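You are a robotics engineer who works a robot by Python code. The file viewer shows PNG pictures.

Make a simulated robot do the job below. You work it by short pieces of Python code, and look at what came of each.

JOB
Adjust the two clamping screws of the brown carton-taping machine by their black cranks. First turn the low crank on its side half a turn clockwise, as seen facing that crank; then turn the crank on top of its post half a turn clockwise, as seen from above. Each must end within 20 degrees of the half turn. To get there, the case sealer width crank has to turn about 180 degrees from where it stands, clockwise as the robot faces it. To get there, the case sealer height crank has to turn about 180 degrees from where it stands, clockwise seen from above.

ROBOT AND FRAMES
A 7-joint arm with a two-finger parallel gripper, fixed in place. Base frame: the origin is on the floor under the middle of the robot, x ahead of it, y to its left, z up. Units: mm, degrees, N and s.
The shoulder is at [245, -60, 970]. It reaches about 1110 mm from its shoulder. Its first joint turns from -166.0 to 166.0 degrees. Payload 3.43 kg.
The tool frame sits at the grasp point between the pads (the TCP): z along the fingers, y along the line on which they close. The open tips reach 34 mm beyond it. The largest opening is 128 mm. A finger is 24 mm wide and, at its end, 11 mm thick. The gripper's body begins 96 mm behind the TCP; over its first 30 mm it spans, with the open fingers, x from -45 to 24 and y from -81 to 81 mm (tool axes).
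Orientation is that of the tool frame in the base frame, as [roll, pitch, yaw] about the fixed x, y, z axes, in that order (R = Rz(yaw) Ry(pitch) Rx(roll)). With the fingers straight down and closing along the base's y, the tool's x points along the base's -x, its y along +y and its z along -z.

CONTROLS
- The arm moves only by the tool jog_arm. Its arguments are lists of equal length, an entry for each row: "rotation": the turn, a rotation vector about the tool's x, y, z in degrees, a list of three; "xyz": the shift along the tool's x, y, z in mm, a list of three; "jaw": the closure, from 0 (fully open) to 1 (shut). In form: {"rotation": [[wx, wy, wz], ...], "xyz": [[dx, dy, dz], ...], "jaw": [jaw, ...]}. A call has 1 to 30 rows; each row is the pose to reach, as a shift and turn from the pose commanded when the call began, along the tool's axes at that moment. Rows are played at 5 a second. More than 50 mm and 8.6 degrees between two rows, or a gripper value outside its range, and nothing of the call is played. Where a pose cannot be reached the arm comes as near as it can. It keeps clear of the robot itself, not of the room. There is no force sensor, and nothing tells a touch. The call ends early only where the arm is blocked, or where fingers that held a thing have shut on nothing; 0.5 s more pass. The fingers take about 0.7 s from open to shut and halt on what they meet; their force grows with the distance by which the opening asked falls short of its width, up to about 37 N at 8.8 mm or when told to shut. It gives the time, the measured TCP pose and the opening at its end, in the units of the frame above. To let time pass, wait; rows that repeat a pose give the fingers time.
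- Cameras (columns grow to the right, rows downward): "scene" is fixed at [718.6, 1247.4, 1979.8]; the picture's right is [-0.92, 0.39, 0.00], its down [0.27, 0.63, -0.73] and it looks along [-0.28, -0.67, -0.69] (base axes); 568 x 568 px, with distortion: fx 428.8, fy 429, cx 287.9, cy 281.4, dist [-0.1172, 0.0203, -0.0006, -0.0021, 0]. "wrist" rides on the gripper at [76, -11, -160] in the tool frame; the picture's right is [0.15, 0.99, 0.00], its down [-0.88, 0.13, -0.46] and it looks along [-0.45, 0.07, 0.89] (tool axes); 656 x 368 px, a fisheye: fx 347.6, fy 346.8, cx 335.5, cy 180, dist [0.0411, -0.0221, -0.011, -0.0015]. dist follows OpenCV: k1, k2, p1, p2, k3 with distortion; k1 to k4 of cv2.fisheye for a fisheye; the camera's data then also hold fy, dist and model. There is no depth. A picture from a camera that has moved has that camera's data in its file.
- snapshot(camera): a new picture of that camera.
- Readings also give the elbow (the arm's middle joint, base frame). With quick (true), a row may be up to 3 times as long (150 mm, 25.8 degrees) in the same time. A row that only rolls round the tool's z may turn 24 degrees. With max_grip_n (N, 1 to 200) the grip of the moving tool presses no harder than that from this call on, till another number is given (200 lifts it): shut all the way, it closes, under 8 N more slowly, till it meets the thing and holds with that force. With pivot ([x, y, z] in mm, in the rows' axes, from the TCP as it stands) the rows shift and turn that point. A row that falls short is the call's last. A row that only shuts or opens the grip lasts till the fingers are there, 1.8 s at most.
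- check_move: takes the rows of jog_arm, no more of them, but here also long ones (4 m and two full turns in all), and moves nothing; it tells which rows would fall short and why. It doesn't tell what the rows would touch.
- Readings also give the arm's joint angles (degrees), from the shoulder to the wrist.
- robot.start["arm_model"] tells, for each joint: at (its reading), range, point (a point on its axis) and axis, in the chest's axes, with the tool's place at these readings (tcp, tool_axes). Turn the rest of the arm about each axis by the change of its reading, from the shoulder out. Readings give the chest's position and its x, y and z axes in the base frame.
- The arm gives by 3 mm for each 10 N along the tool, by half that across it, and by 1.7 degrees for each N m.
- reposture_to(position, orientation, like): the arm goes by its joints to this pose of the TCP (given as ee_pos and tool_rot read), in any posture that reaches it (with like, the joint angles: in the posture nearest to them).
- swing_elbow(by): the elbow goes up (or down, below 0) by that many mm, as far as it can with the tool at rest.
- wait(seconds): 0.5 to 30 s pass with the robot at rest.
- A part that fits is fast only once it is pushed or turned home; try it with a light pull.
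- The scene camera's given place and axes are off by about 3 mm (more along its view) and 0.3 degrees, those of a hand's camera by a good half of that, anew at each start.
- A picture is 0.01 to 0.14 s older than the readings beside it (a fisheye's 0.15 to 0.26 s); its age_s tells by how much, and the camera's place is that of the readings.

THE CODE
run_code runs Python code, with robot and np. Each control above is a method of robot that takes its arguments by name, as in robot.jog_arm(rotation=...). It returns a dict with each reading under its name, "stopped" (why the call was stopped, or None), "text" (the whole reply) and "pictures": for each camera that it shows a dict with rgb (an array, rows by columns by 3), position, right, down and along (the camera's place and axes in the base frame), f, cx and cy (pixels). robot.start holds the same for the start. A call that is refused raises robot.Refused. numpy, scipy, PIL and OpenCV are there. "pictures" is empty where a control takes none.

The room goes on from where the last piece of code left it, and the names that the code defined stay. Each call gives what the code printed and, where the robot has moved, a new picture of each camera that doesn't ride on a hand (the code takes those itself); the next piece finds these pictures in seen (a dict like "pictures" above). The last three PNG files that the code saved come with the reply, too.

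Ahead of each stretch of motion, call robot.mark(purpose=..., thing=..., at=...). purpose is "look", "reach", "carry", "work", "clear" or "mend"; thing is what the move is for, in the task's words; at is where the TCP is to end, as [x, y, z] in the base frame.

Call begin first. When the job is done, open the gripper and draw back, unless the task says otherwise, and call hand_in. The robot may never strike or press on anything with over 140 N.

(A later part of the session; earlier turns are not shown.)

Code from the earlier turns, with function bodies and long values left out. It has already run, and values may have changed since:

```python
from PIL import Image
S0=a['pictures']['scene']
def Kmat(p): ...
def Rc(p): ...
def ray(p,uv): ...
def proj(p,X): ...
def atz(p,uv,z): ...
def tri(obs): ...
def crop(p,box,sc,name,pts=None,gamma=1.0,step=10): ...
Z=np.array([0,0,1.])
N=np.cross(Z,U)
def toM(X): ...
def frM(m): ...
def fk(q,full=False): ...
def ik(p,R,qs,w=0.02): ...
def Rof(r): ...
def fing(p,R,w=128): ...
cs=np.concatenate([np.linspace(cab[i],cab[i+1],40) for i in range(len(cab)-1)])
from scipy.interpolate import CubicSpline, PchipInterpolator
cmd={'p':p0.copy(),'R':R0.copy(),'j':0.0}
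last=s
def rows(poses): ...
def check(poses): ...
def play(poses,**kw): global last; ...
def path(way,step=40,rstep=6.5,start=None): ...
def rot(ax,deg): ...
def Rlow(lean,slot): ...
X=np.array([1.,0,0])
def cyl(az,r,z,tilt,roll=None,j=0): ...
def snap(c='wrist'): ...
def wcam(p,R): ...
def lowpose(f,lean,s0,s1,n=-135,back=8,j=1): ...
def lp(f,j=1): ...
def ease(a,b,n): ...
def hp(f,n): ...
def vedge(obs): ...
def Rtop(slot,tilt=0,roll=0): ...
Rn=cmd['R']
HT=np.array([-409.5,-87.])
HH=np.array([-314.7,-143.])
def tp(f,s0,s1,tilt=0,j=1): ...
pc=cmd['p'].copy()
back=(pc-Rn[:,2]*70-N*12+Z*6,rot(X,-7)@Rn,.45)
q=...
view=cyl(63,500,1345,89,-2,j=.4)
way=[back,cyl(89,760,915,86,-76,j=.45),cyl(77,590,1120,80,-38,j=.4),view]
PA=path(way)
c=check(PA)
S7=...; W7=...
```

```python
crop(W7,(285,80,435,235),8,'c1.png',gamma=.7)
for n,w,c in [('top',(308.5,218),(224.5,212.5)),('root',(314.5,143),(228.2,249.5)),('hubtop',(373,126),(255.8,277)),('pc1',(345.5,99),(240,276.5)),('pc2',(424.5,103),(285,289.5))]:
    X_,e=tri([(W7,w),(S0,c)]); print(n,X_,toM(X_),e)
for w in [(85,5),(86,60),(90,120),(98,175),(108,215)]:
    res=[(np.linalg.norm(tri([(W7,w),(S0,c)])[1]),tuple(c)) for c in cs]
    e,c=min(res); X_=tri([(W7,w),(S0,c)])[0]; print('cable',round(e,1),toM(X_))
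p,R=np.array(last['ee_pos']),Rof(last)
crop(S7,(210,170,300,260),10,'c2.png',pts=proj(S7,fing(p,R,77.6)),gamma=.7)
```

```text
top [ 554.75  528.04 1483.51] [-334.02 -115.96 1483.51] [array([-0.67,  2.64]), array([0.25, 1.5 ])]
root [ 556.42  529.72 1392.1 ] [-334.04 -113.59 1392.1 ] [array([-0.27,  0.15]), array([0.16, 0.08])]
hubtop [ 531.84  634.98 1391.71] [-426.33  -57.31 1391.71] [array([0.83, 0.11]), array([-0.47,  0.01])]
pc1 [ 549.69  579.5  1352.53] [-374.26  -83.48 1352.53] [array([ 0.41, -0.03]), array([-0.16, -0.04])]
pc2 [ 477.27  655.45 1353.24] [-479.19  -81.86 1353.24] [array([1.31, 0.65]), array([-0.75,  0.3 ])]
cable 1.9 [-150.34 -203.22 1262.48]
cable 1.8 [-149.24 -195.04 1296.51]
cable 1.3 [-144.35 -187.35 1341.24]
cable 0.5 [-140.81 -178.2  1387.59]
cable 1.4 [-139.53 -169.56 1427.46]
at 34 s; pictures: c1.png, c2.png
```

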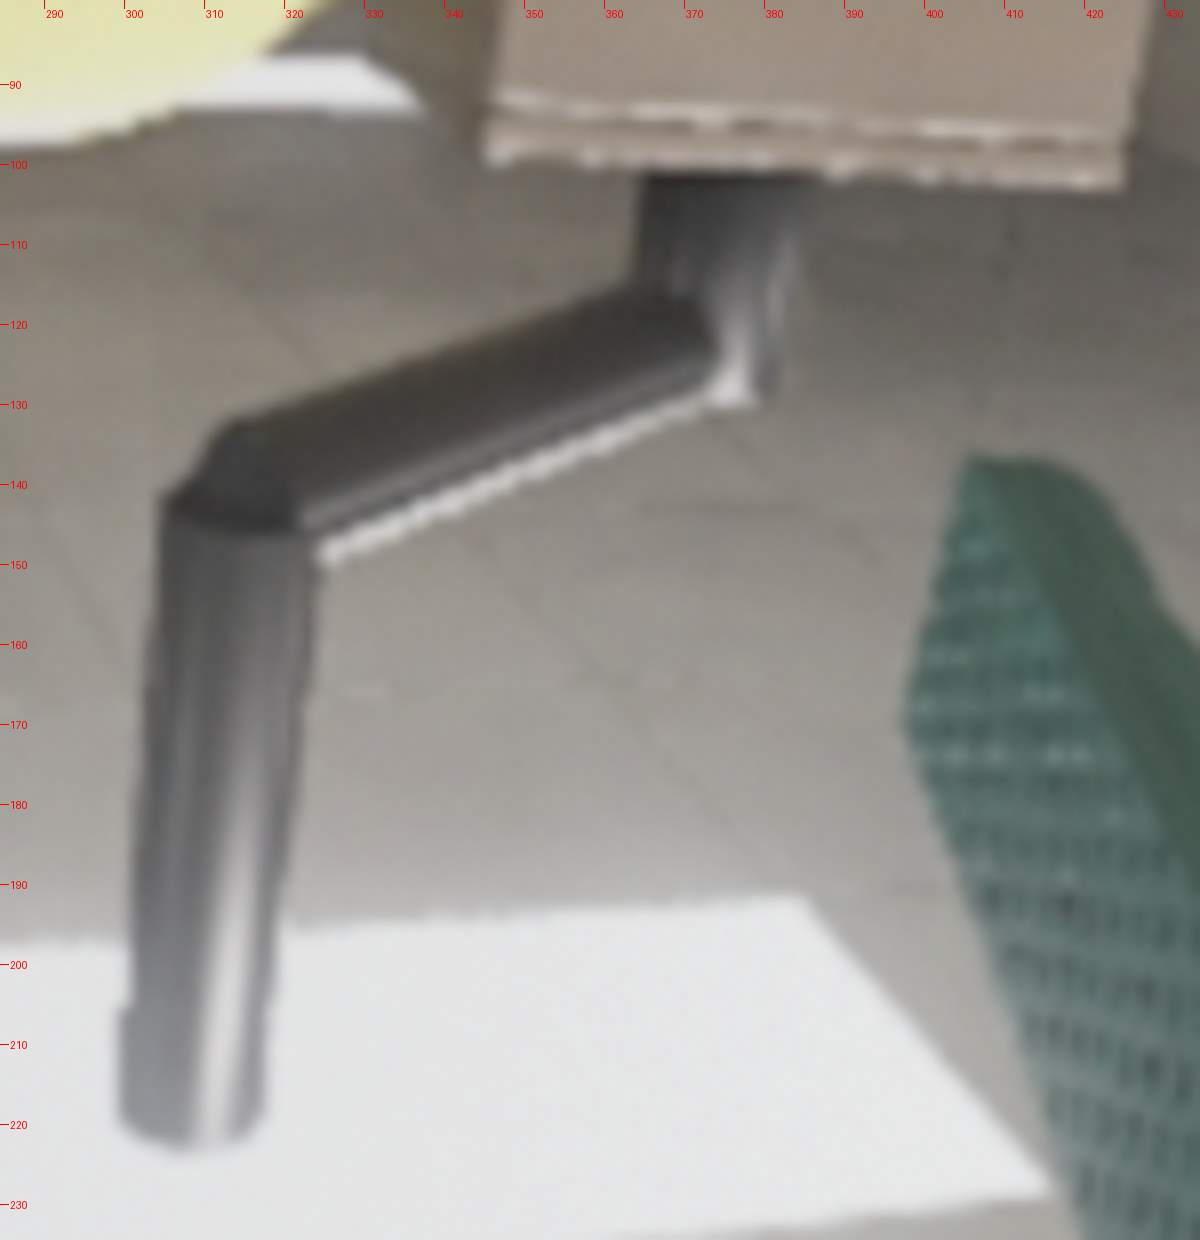

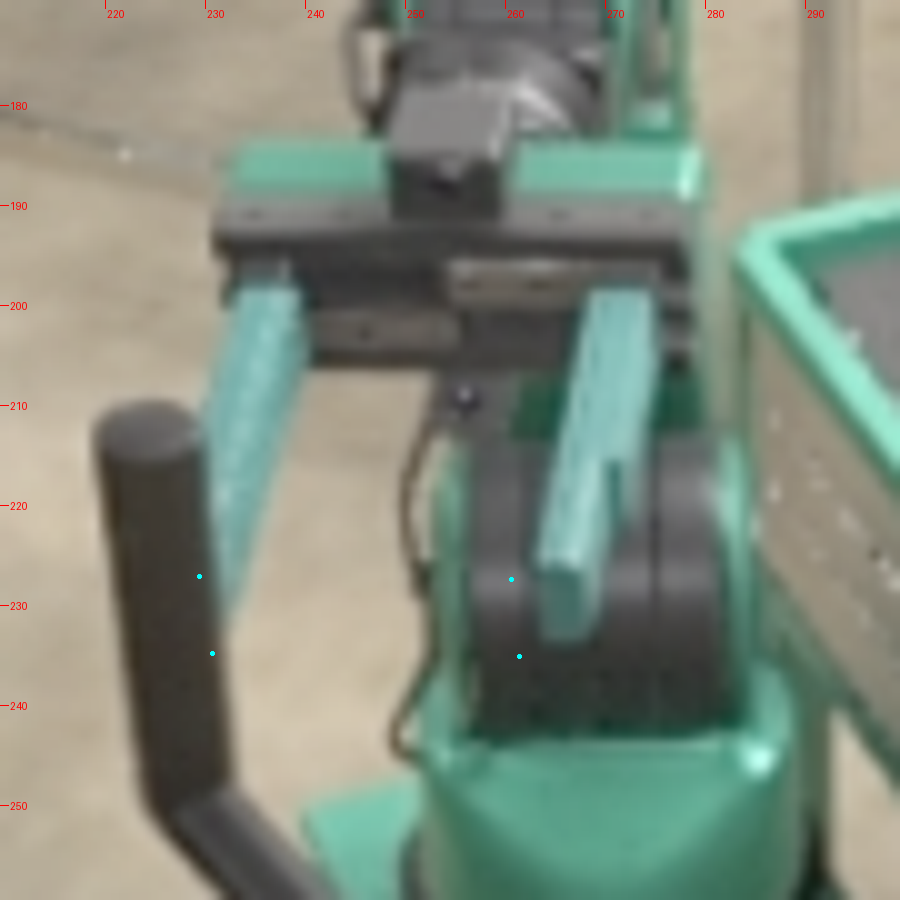

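```python
HT=np.array([-426.,-57.5]); HH=np.array([-334.,-114.]); ZT=1450
RT=np.linalg.norm(HH-HT); TT0=np.degrees(np.arctan2(*(HH-HT)[::-1])); print(RT,TT0)
def th_(f,z): th=np.radians(TT0-180*f); return frM([HT[0]+RT*np.cos(th),HT[1]+RT*np.sin(th),z])
def tp(f,prof,tilt=0,j=1):
    sl=float(PchipInterpolator(np.linspace(0,1,len(prof)),prof)(f))
    return (th_(f,ZT),Rtop(sl,tilt),j)
for prof in [(-70,-70),(-65,-65),(-60,-60),(-68,-72,-85,-100),(-66,-72,-90,-110),(-62,-75,-98,-120),(-62,-75,-98,-130)]:
  for t in (0,10):
    ps=[tp(f,prof,t) for f in np.linspace(0,1,21)]
    ap=path([(ps[0][0]-ps[0][1][:,2]*80-Z*10,ps[0][1],.5),ps[0]])
    print(prof,t,len(ap),check(ap+ps[1:]))
```

```text
107.96411440844592 -31.55535197589927
(-70, -70) 0 8 every row is in reach
(-70, -70) 10 8 every row is in reach
(-65, -65) 0 8 every row is in reach
(-65, -65) 10 8 every row is in reach
(-60, -60) 0 8 every row is in reach
(-60, -60) 10 8 every row is in reach
(-68, -72, -85, -100) 0 8 every row is in reach
(-68, -72, -85, -100) 10 8 every row is in reach
(-66, -72, -90, -110) 0 8 every row is in reach
(-66, -72, -90, -110) 10 8 every row is in reach
(-62, -75, -98, -120) 0 8 would fall short: row 28 (row 28: the arm is stretched; short by 17.0 mm and 3.0 degrees; no clear posture reaches the last pose from here; it does with the tool turned by [0.0, 0.0, 30.0] degrees about the base axes)
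(-62, -75, -98, -120) 10 8 would fall short: row 16, 17, 18, 19, 20, 21, 22, 23, 24, 25, 26, 27, 28 (row 16: the arm would meet the robot's body; short by 6.0 mm and 1.0 degrees; another posture of the arm reaches the last pose)
(-62, -75, -98, -130) 0 8 would fall short: row 24, 26, 27, 28 (row 24: the arm would meet the robot's body; short by 11.0 mm and 3.0 degrees; no clear posture reaches the last pose from here; it does with the tool turned by [2.0, -21.0, 21.0] degrees about the base axes)
(-62, -75, -98, -130) 10 8 would fall short: row 16, 17, 18, 19, 20, 21, 22, 23, 24, 25, 26, 27, 28 (row 16: the arm would meet the robot's body; short by 6.0 mm and 1.0 degrees; no clear posture reaches the last pose from here; it does with the tool turned by [-5.0, 0.0, 30.0] degrees about the base axes)
at 34 s; pictures: scene
```

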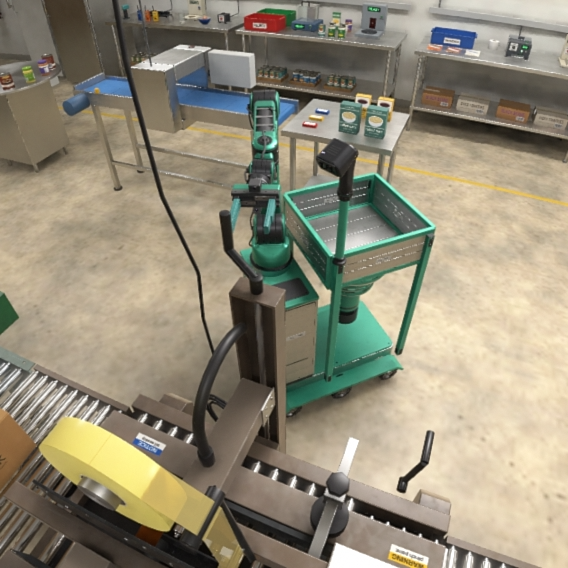

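```python
PROF=(-73,-70); OFF=np.array([3.,-0.5,1.5])
def tq(f,j=1):
    p,R,_=tp(f,PROF); return (p+OFF,R,j)
g=tq(0,.5)
PA=path([(g[0]-g[1][:,2]*80-Z*22,g[1],.45),g],step=34)
c=check(PA); print(c,[toM(p).round().tolist() for p,_,_ in PA])
if c.startswith('every'):
    robot.mark(purpose='reach',thing='top crank (height crank) handle',at=g[0].tolist())
    play(PA)
    W8=snap(); crop(W8,(0,0,656,368),2,'c1.png',step=50,gamma=.8,pts=proj(W8,[th_(0,1392),th_(0,1450),th_(0,1483),frM([*HT,1392]),frM([*HT,1353])]))
```

```text
every row is in reach [[-292.0, -268.0, 1353.0], [-294.0, -255.0, 1370.0], [-298.0, -236.0, 1392.0], [-302.0, -215.0, 1412.0], [-307.0, -193.0, 1427.0], [-314.0, -169.0, 1438.0], [-322.0, -142.0, 1446.0], [-328.0, -122.0, 1450.0], [-332.0, -112.0, 1452.0]]
t: 35.8
ee_pos: [555.7, 529.0, 1449.3]
tool_rot: [-129.4, 89.7, -67.8]
width: 63.5
joint angles: [-67.6, -4.9, -1.5, 96.7, 4.4, -1.9, -0.9]
elbow: [247.0, -59.1, 1427.5]
joints allow a turn about the tool's z of: [170.0, -170.0]
chest position: [257.6, 0.7, 965.8]
chest axes: [[0.9999, 0.0, -0.0136], [0.0, 1.0, 0.0], [0.0136, 0.0, 0.9999]]
err [-3.47  0.1  -2.2 ] [-0.28 -0.11  0.07]
at 36 s; pictures: scene, c1.png
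```

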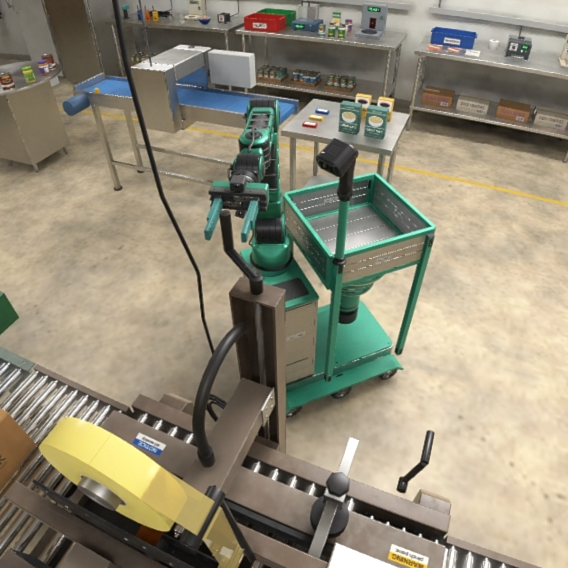

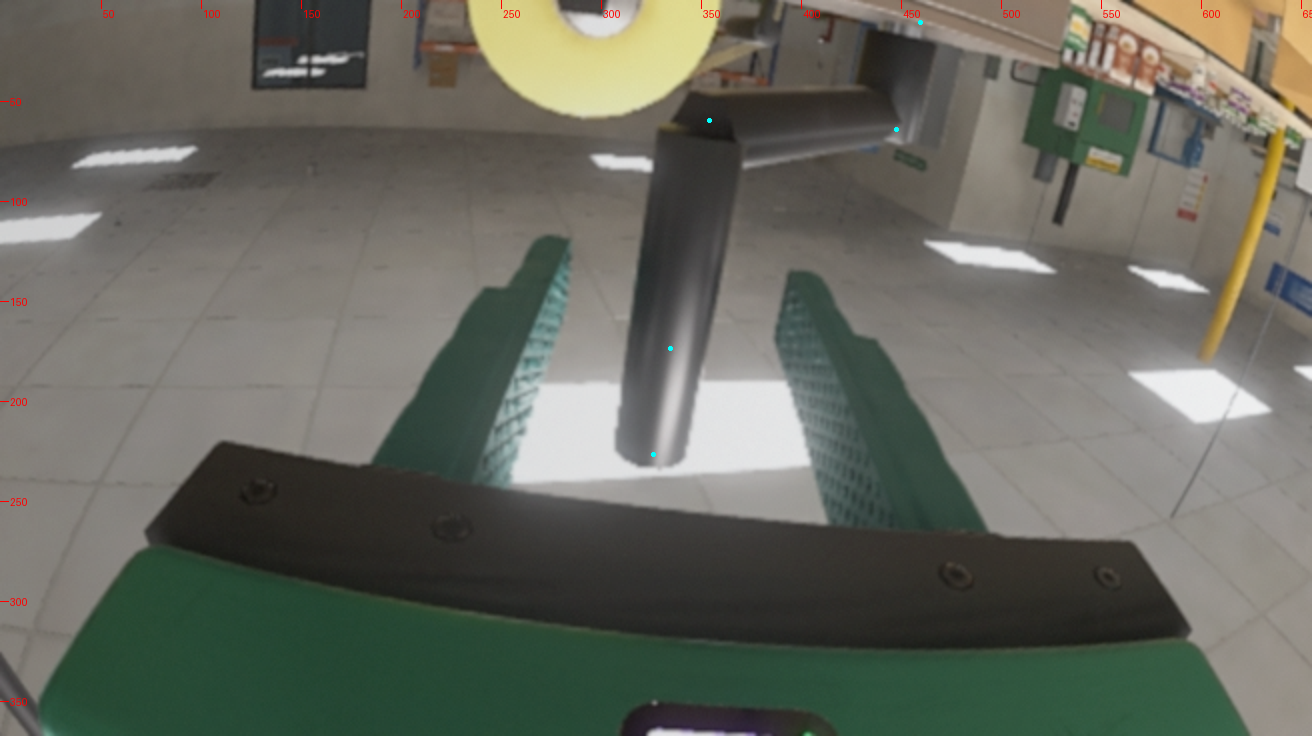

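```python
r=play([tq(0,1)],max_grip_n=18)
if 18<r['width']<28:
    robot.mark(purpose='work',thing='top crank (height crank), half a turn clockwise',at=tq(1)[0].tolist())
    play([tq(f) for f in ease(0,.5,13)])
    W9=snap(); crop(W9,(0,0,656,368),2,'c1.png',step=50,gamma=.8,pts=proj(W9,[th_(.5,1392),th_(.5,1450),th_(.5,1483),frM([*HT,1392]),frM([*HT,1353])]))
    S9=snap('scene'); crop(S9,(200,160,350,320),6,'c2.png',gamma=.7,pts=proj(S9,[th_(.5,1392),th_(.5,1483)]))
```

```text
t: 38.2
ee_pos: [557.5, 528.6, 1448.9]
tool_rot: [-30.5, 89.9, 31.1]
width: 22.0
joint angles: [-67.5, -5.0, -1.4, 97.0, 4.6, -2.4, -0.7]
elbow: [247.0, -59.1, 1427.5]
joints allow a turn about the tool's z of: [170.0, -170.0]
chest position: [257.7, 0.7, 965.7]
chest axes: [[0.9999, 0.0, -0.0138], [0.0, 1.0, 0.0001], [0.0138, -0.0001, 0.9999]]
err [-1.67 -0.3  -2.6 ] [ 0.05 -0.09  0.07]
t: 41.1
ee_pos: [428.6, 609.8, 1450.2]
tool_rot: [172.6, 89.8, -124.9]
width: 22.6
joint angles: [-75.9, 1.5, 13.4, 90.0, 27.0, -1.6, -0.4]
elbow: [247.1, -6.3, 1424.6]
joints allow a turn about the tool's z of: [170.0, -170.0]
chest position: [257.9, 0.7, 965.7]
chest axes: [[0.9999, 0.0, -0.0139], [0.0, 1.0, 0.0], [0.0139, 0.0, 0.9999]]
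err [-1.12 -0.08 -1.3 ] [-0.16  0.11 -0.53]
at 41 s; pictures: scene, c1.png, c2.png
```

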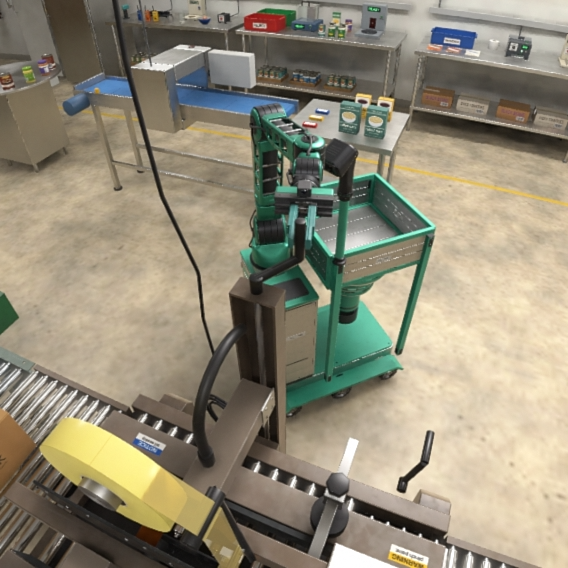

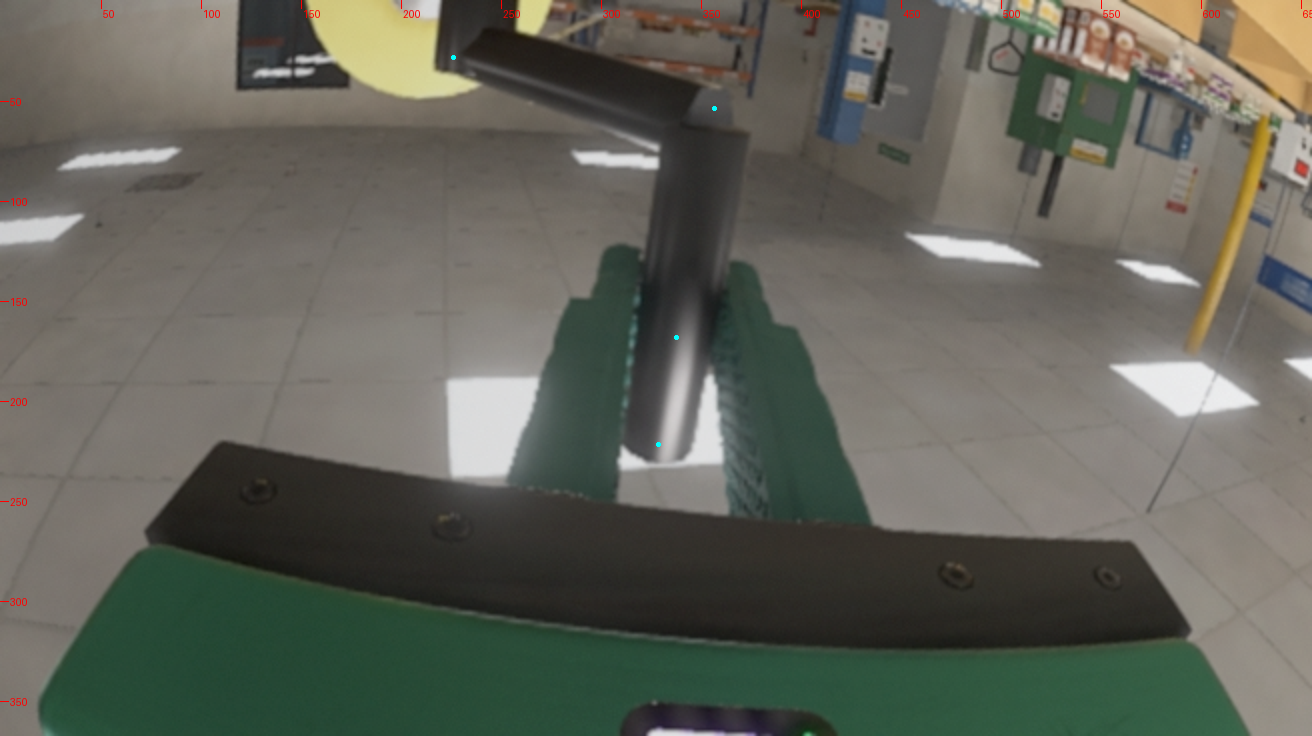

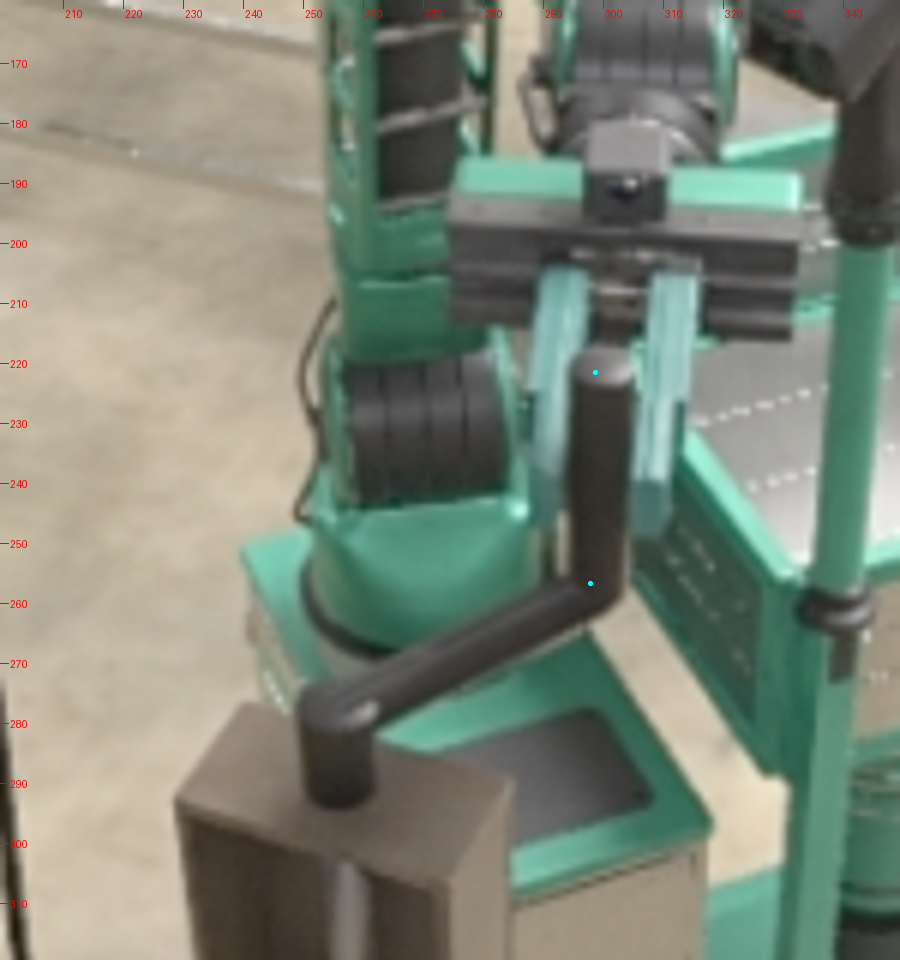

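```python
PA=[tq(f) for f in ease(.5,1,13)]
c=check(PA); print(c)
if c.startswith('every'):
    play(PA)
    W10=snap(); crop(W10,(0,0,656,368),2,'c1.png',step=50,gamma=.8,pts=proj(W10,[th_(1,1392),th_(1,1450),th_(1,1483),frM([*HT,1392]),frM([*HT,1353])]))
    S10=snap('scene'); crop(S10,(200,180,350,340),6,'c2.png',gamma=.7,pts=proj(S10,[th_(1,1392),th_(1,1483)]))
```

```text
every row is in reach
t: 44.0
ee_pos: [507.6, 736.1, 1451.7]
tool_rot: [-179.6, 89.9, -115.8]
width: 22.5
joint angles: [-74.6, 19.2, 7.5, 66.6, 17.8, 3.2, -4.4]
elbow: [291.0, 121.8, 1388.4]
joints allow a turn about the tool's z of: [270.0, -180.0]
chest position: [257.7, 0.3, 965.7]
chest axes: [[0.9999, 0.0, -0.0138], [0.0, 1.0, 0.0004], [0.0138, -0.0004, 0.9999]]
err [-3.1  -3.22  0.2 ] [-0.09  0.04 -0.73]
at 44 s; pictures: scene, c1.png, c2.png
```

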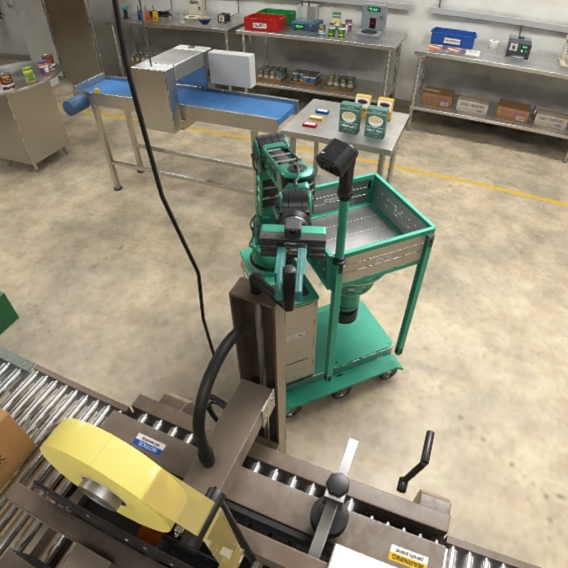

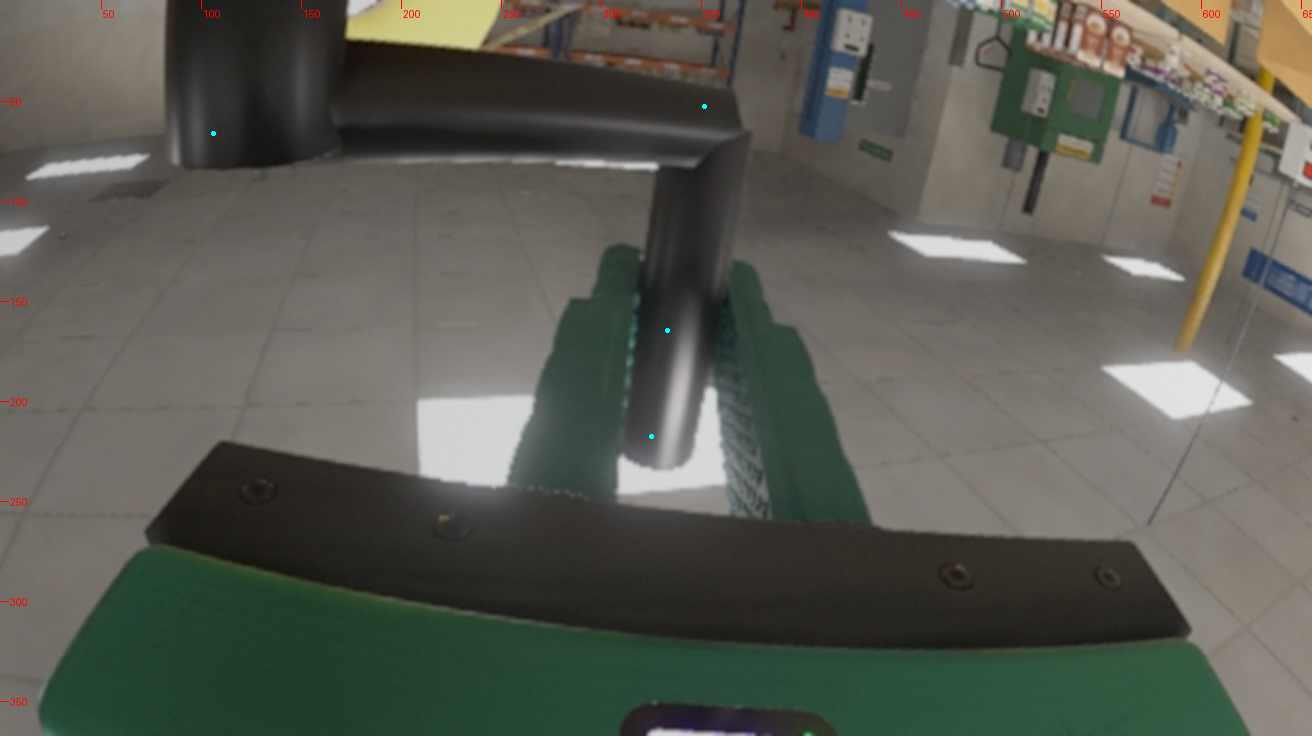

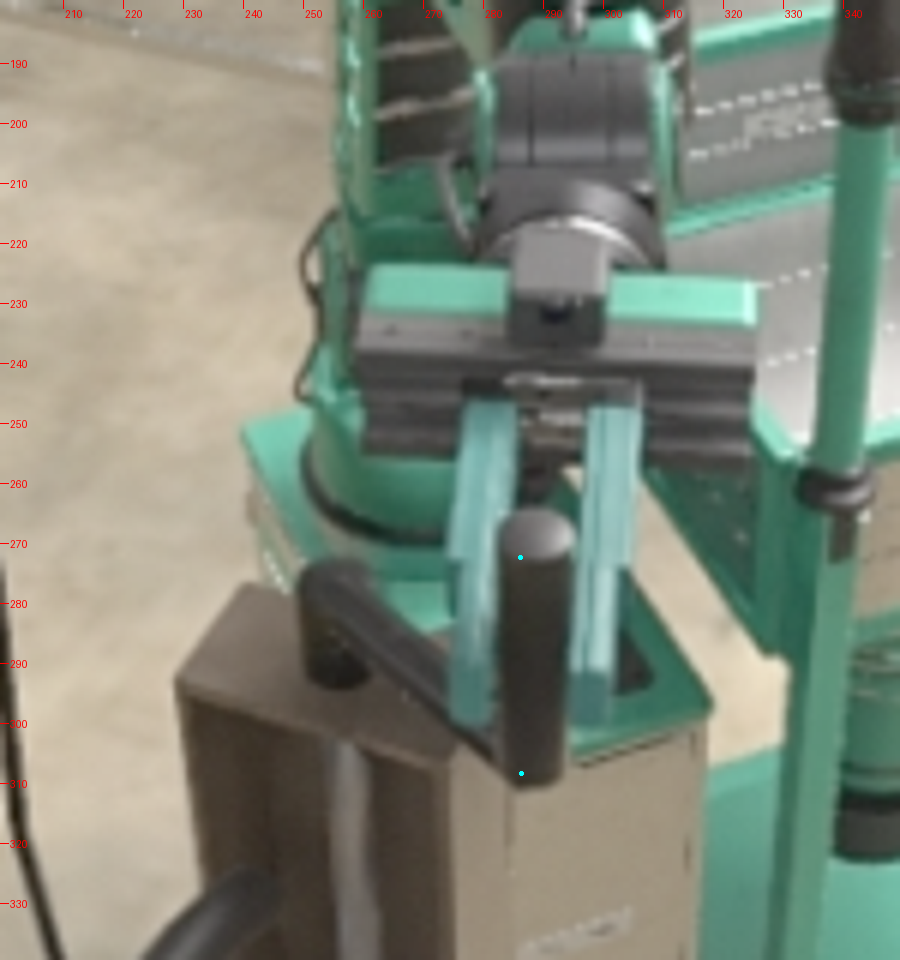

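```python
hb=toM(atz(S0,(255.8,277),1392))[:2]
a0=toM(atz(S0,(224.5,212.5),1486))[:2]-hb; a1=toM(atz(S10,(288.8,268.5),1486))[:2]-hb
ang=(np.degrees(np.arctan2(a0[1],a0[0])-np.arctan2(a1[1],a1[0])))%360; print('top cw',ang,np.linalg.norm(a0),np.linalg.norm(a1))
pc,Rn=cmd['p'].copy(),cmd['R'].copy()
end=(pc-Rn[:,2]*210,Rn,0)
PA=[(pc,Rn,.5)]+path([end],start=(pc,Rn,.45))
c=check(PA); print(c)
if abs(ang-180)<8 and c.startswith('every'):
    robot.mark(purpose='clear',thing='top crank (height crank)',at=end[0].tolist())
    play(PA)
    W11=snap(); crop(W11,(0,0,656,368),2,'c1.png',step=50,gamma=.8,pts=proj(W11,[th_(1,1392),th_(1,1483),frM([*HT,1392])]))
    S11=snap('scene'); crop(S11,(200,180,460,520),4,'c2.png',gamma=.7,step=20,pts=proj(S11,[th_(1,1392),th_(1,1486),hp(1,-166),hp(1,-76)]))
    Image.fromarray(np.clip(np.abs(S11['rgb'].astype(int)-S0['rgb'])*3,0,255).astype(np.uint8)).resize((1136,1136)).save('c3.png')
```

```text
top cw 175.28903582749192 111.82575325237903 104.04083073619098
every row is in reach
t: 46.9
ee_pos: [416.7, 551.4, 1450.9]
tool_rot: [26.5, 89.8, 91.1]
width: 127.7
joint angles: [-73.5, -6.8, 12.9, 98.9, 21.8, -2.1, 1.7]
elbow: [233.1, -73.0, 1426.2]
joints allow a turn about the tool's z of: [170.0, -170.0]
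chest position: [257.6, 0.7, 965.8]
chest axes: [[0.9999, 0.0, -0.0136], [0.0, 1.0, 0.0], [0.0136, 0.0, 0.9999]]
err [-3.68  1.66 -0.6 ] [0.2  0.   0.07]
at 47 s; pictures: scene, c1.png, c2.png, c3.png
```

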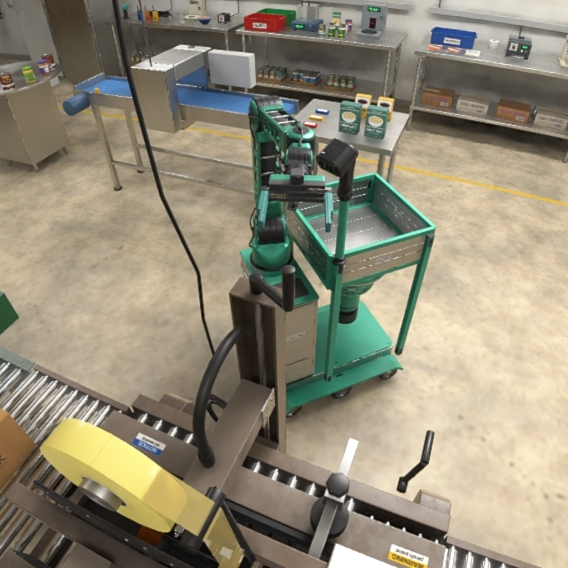

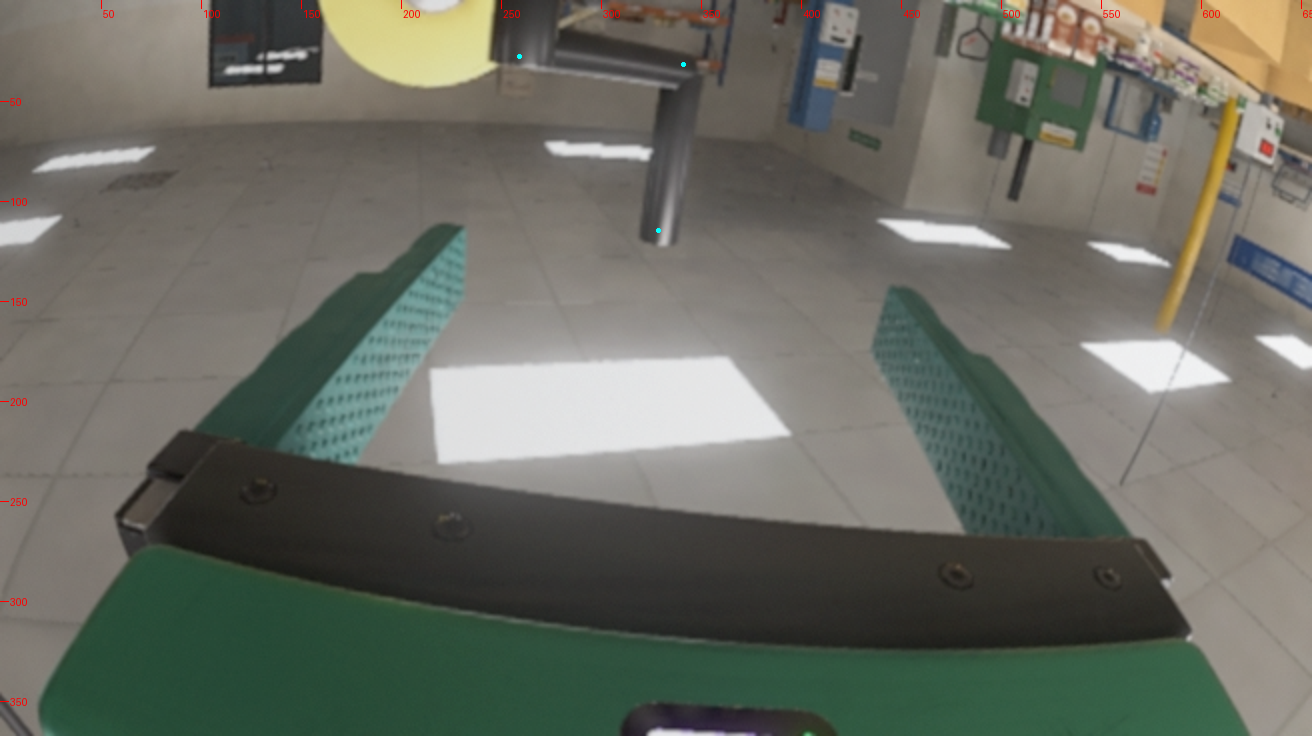

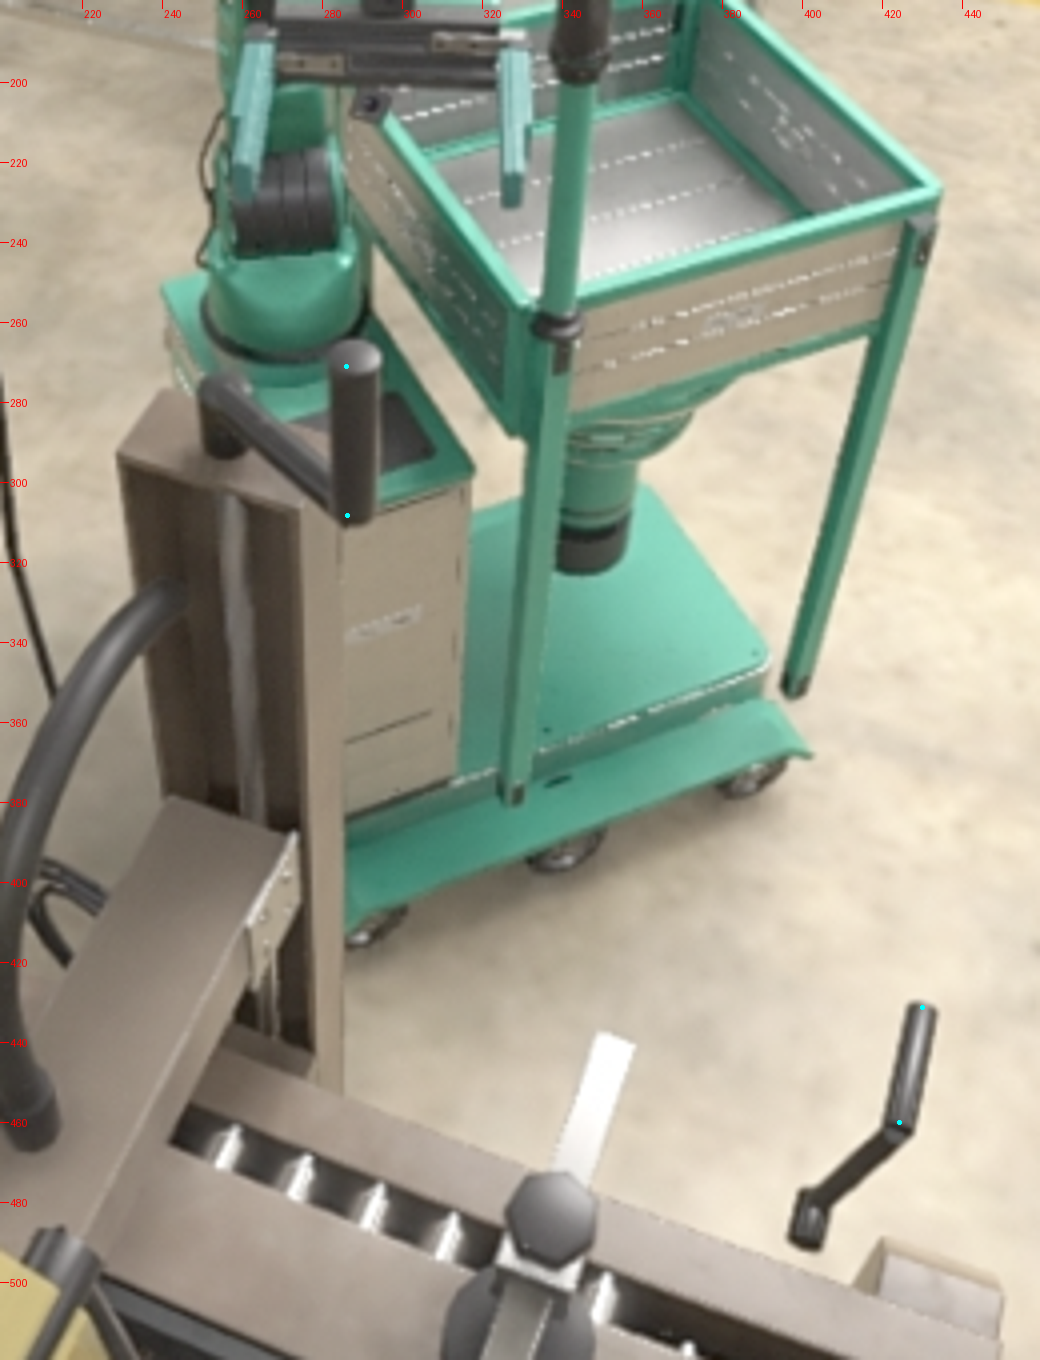

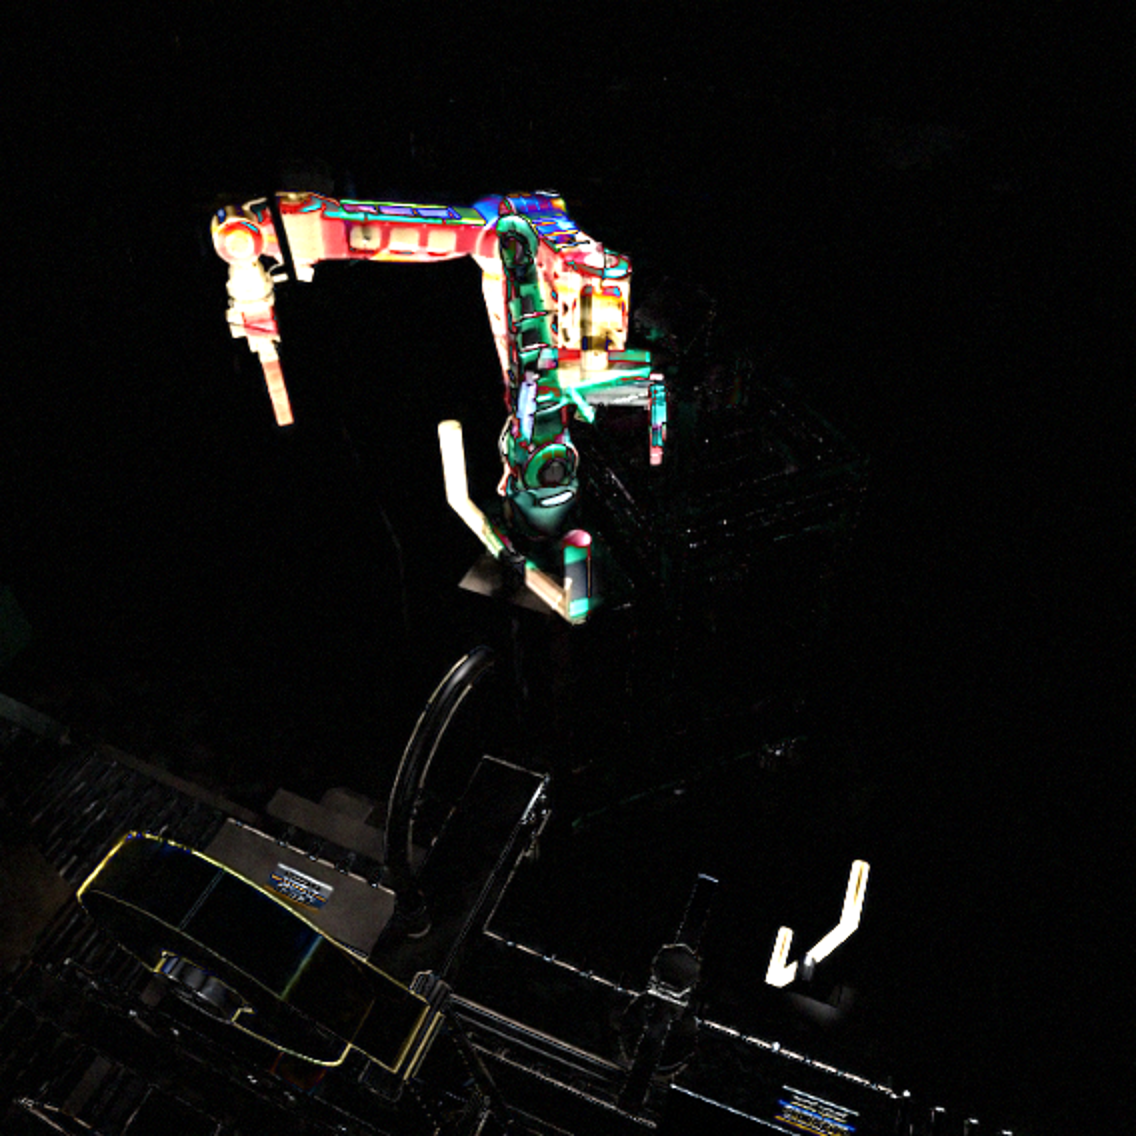

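Request:
hand_in()

```text
Handed in.
```

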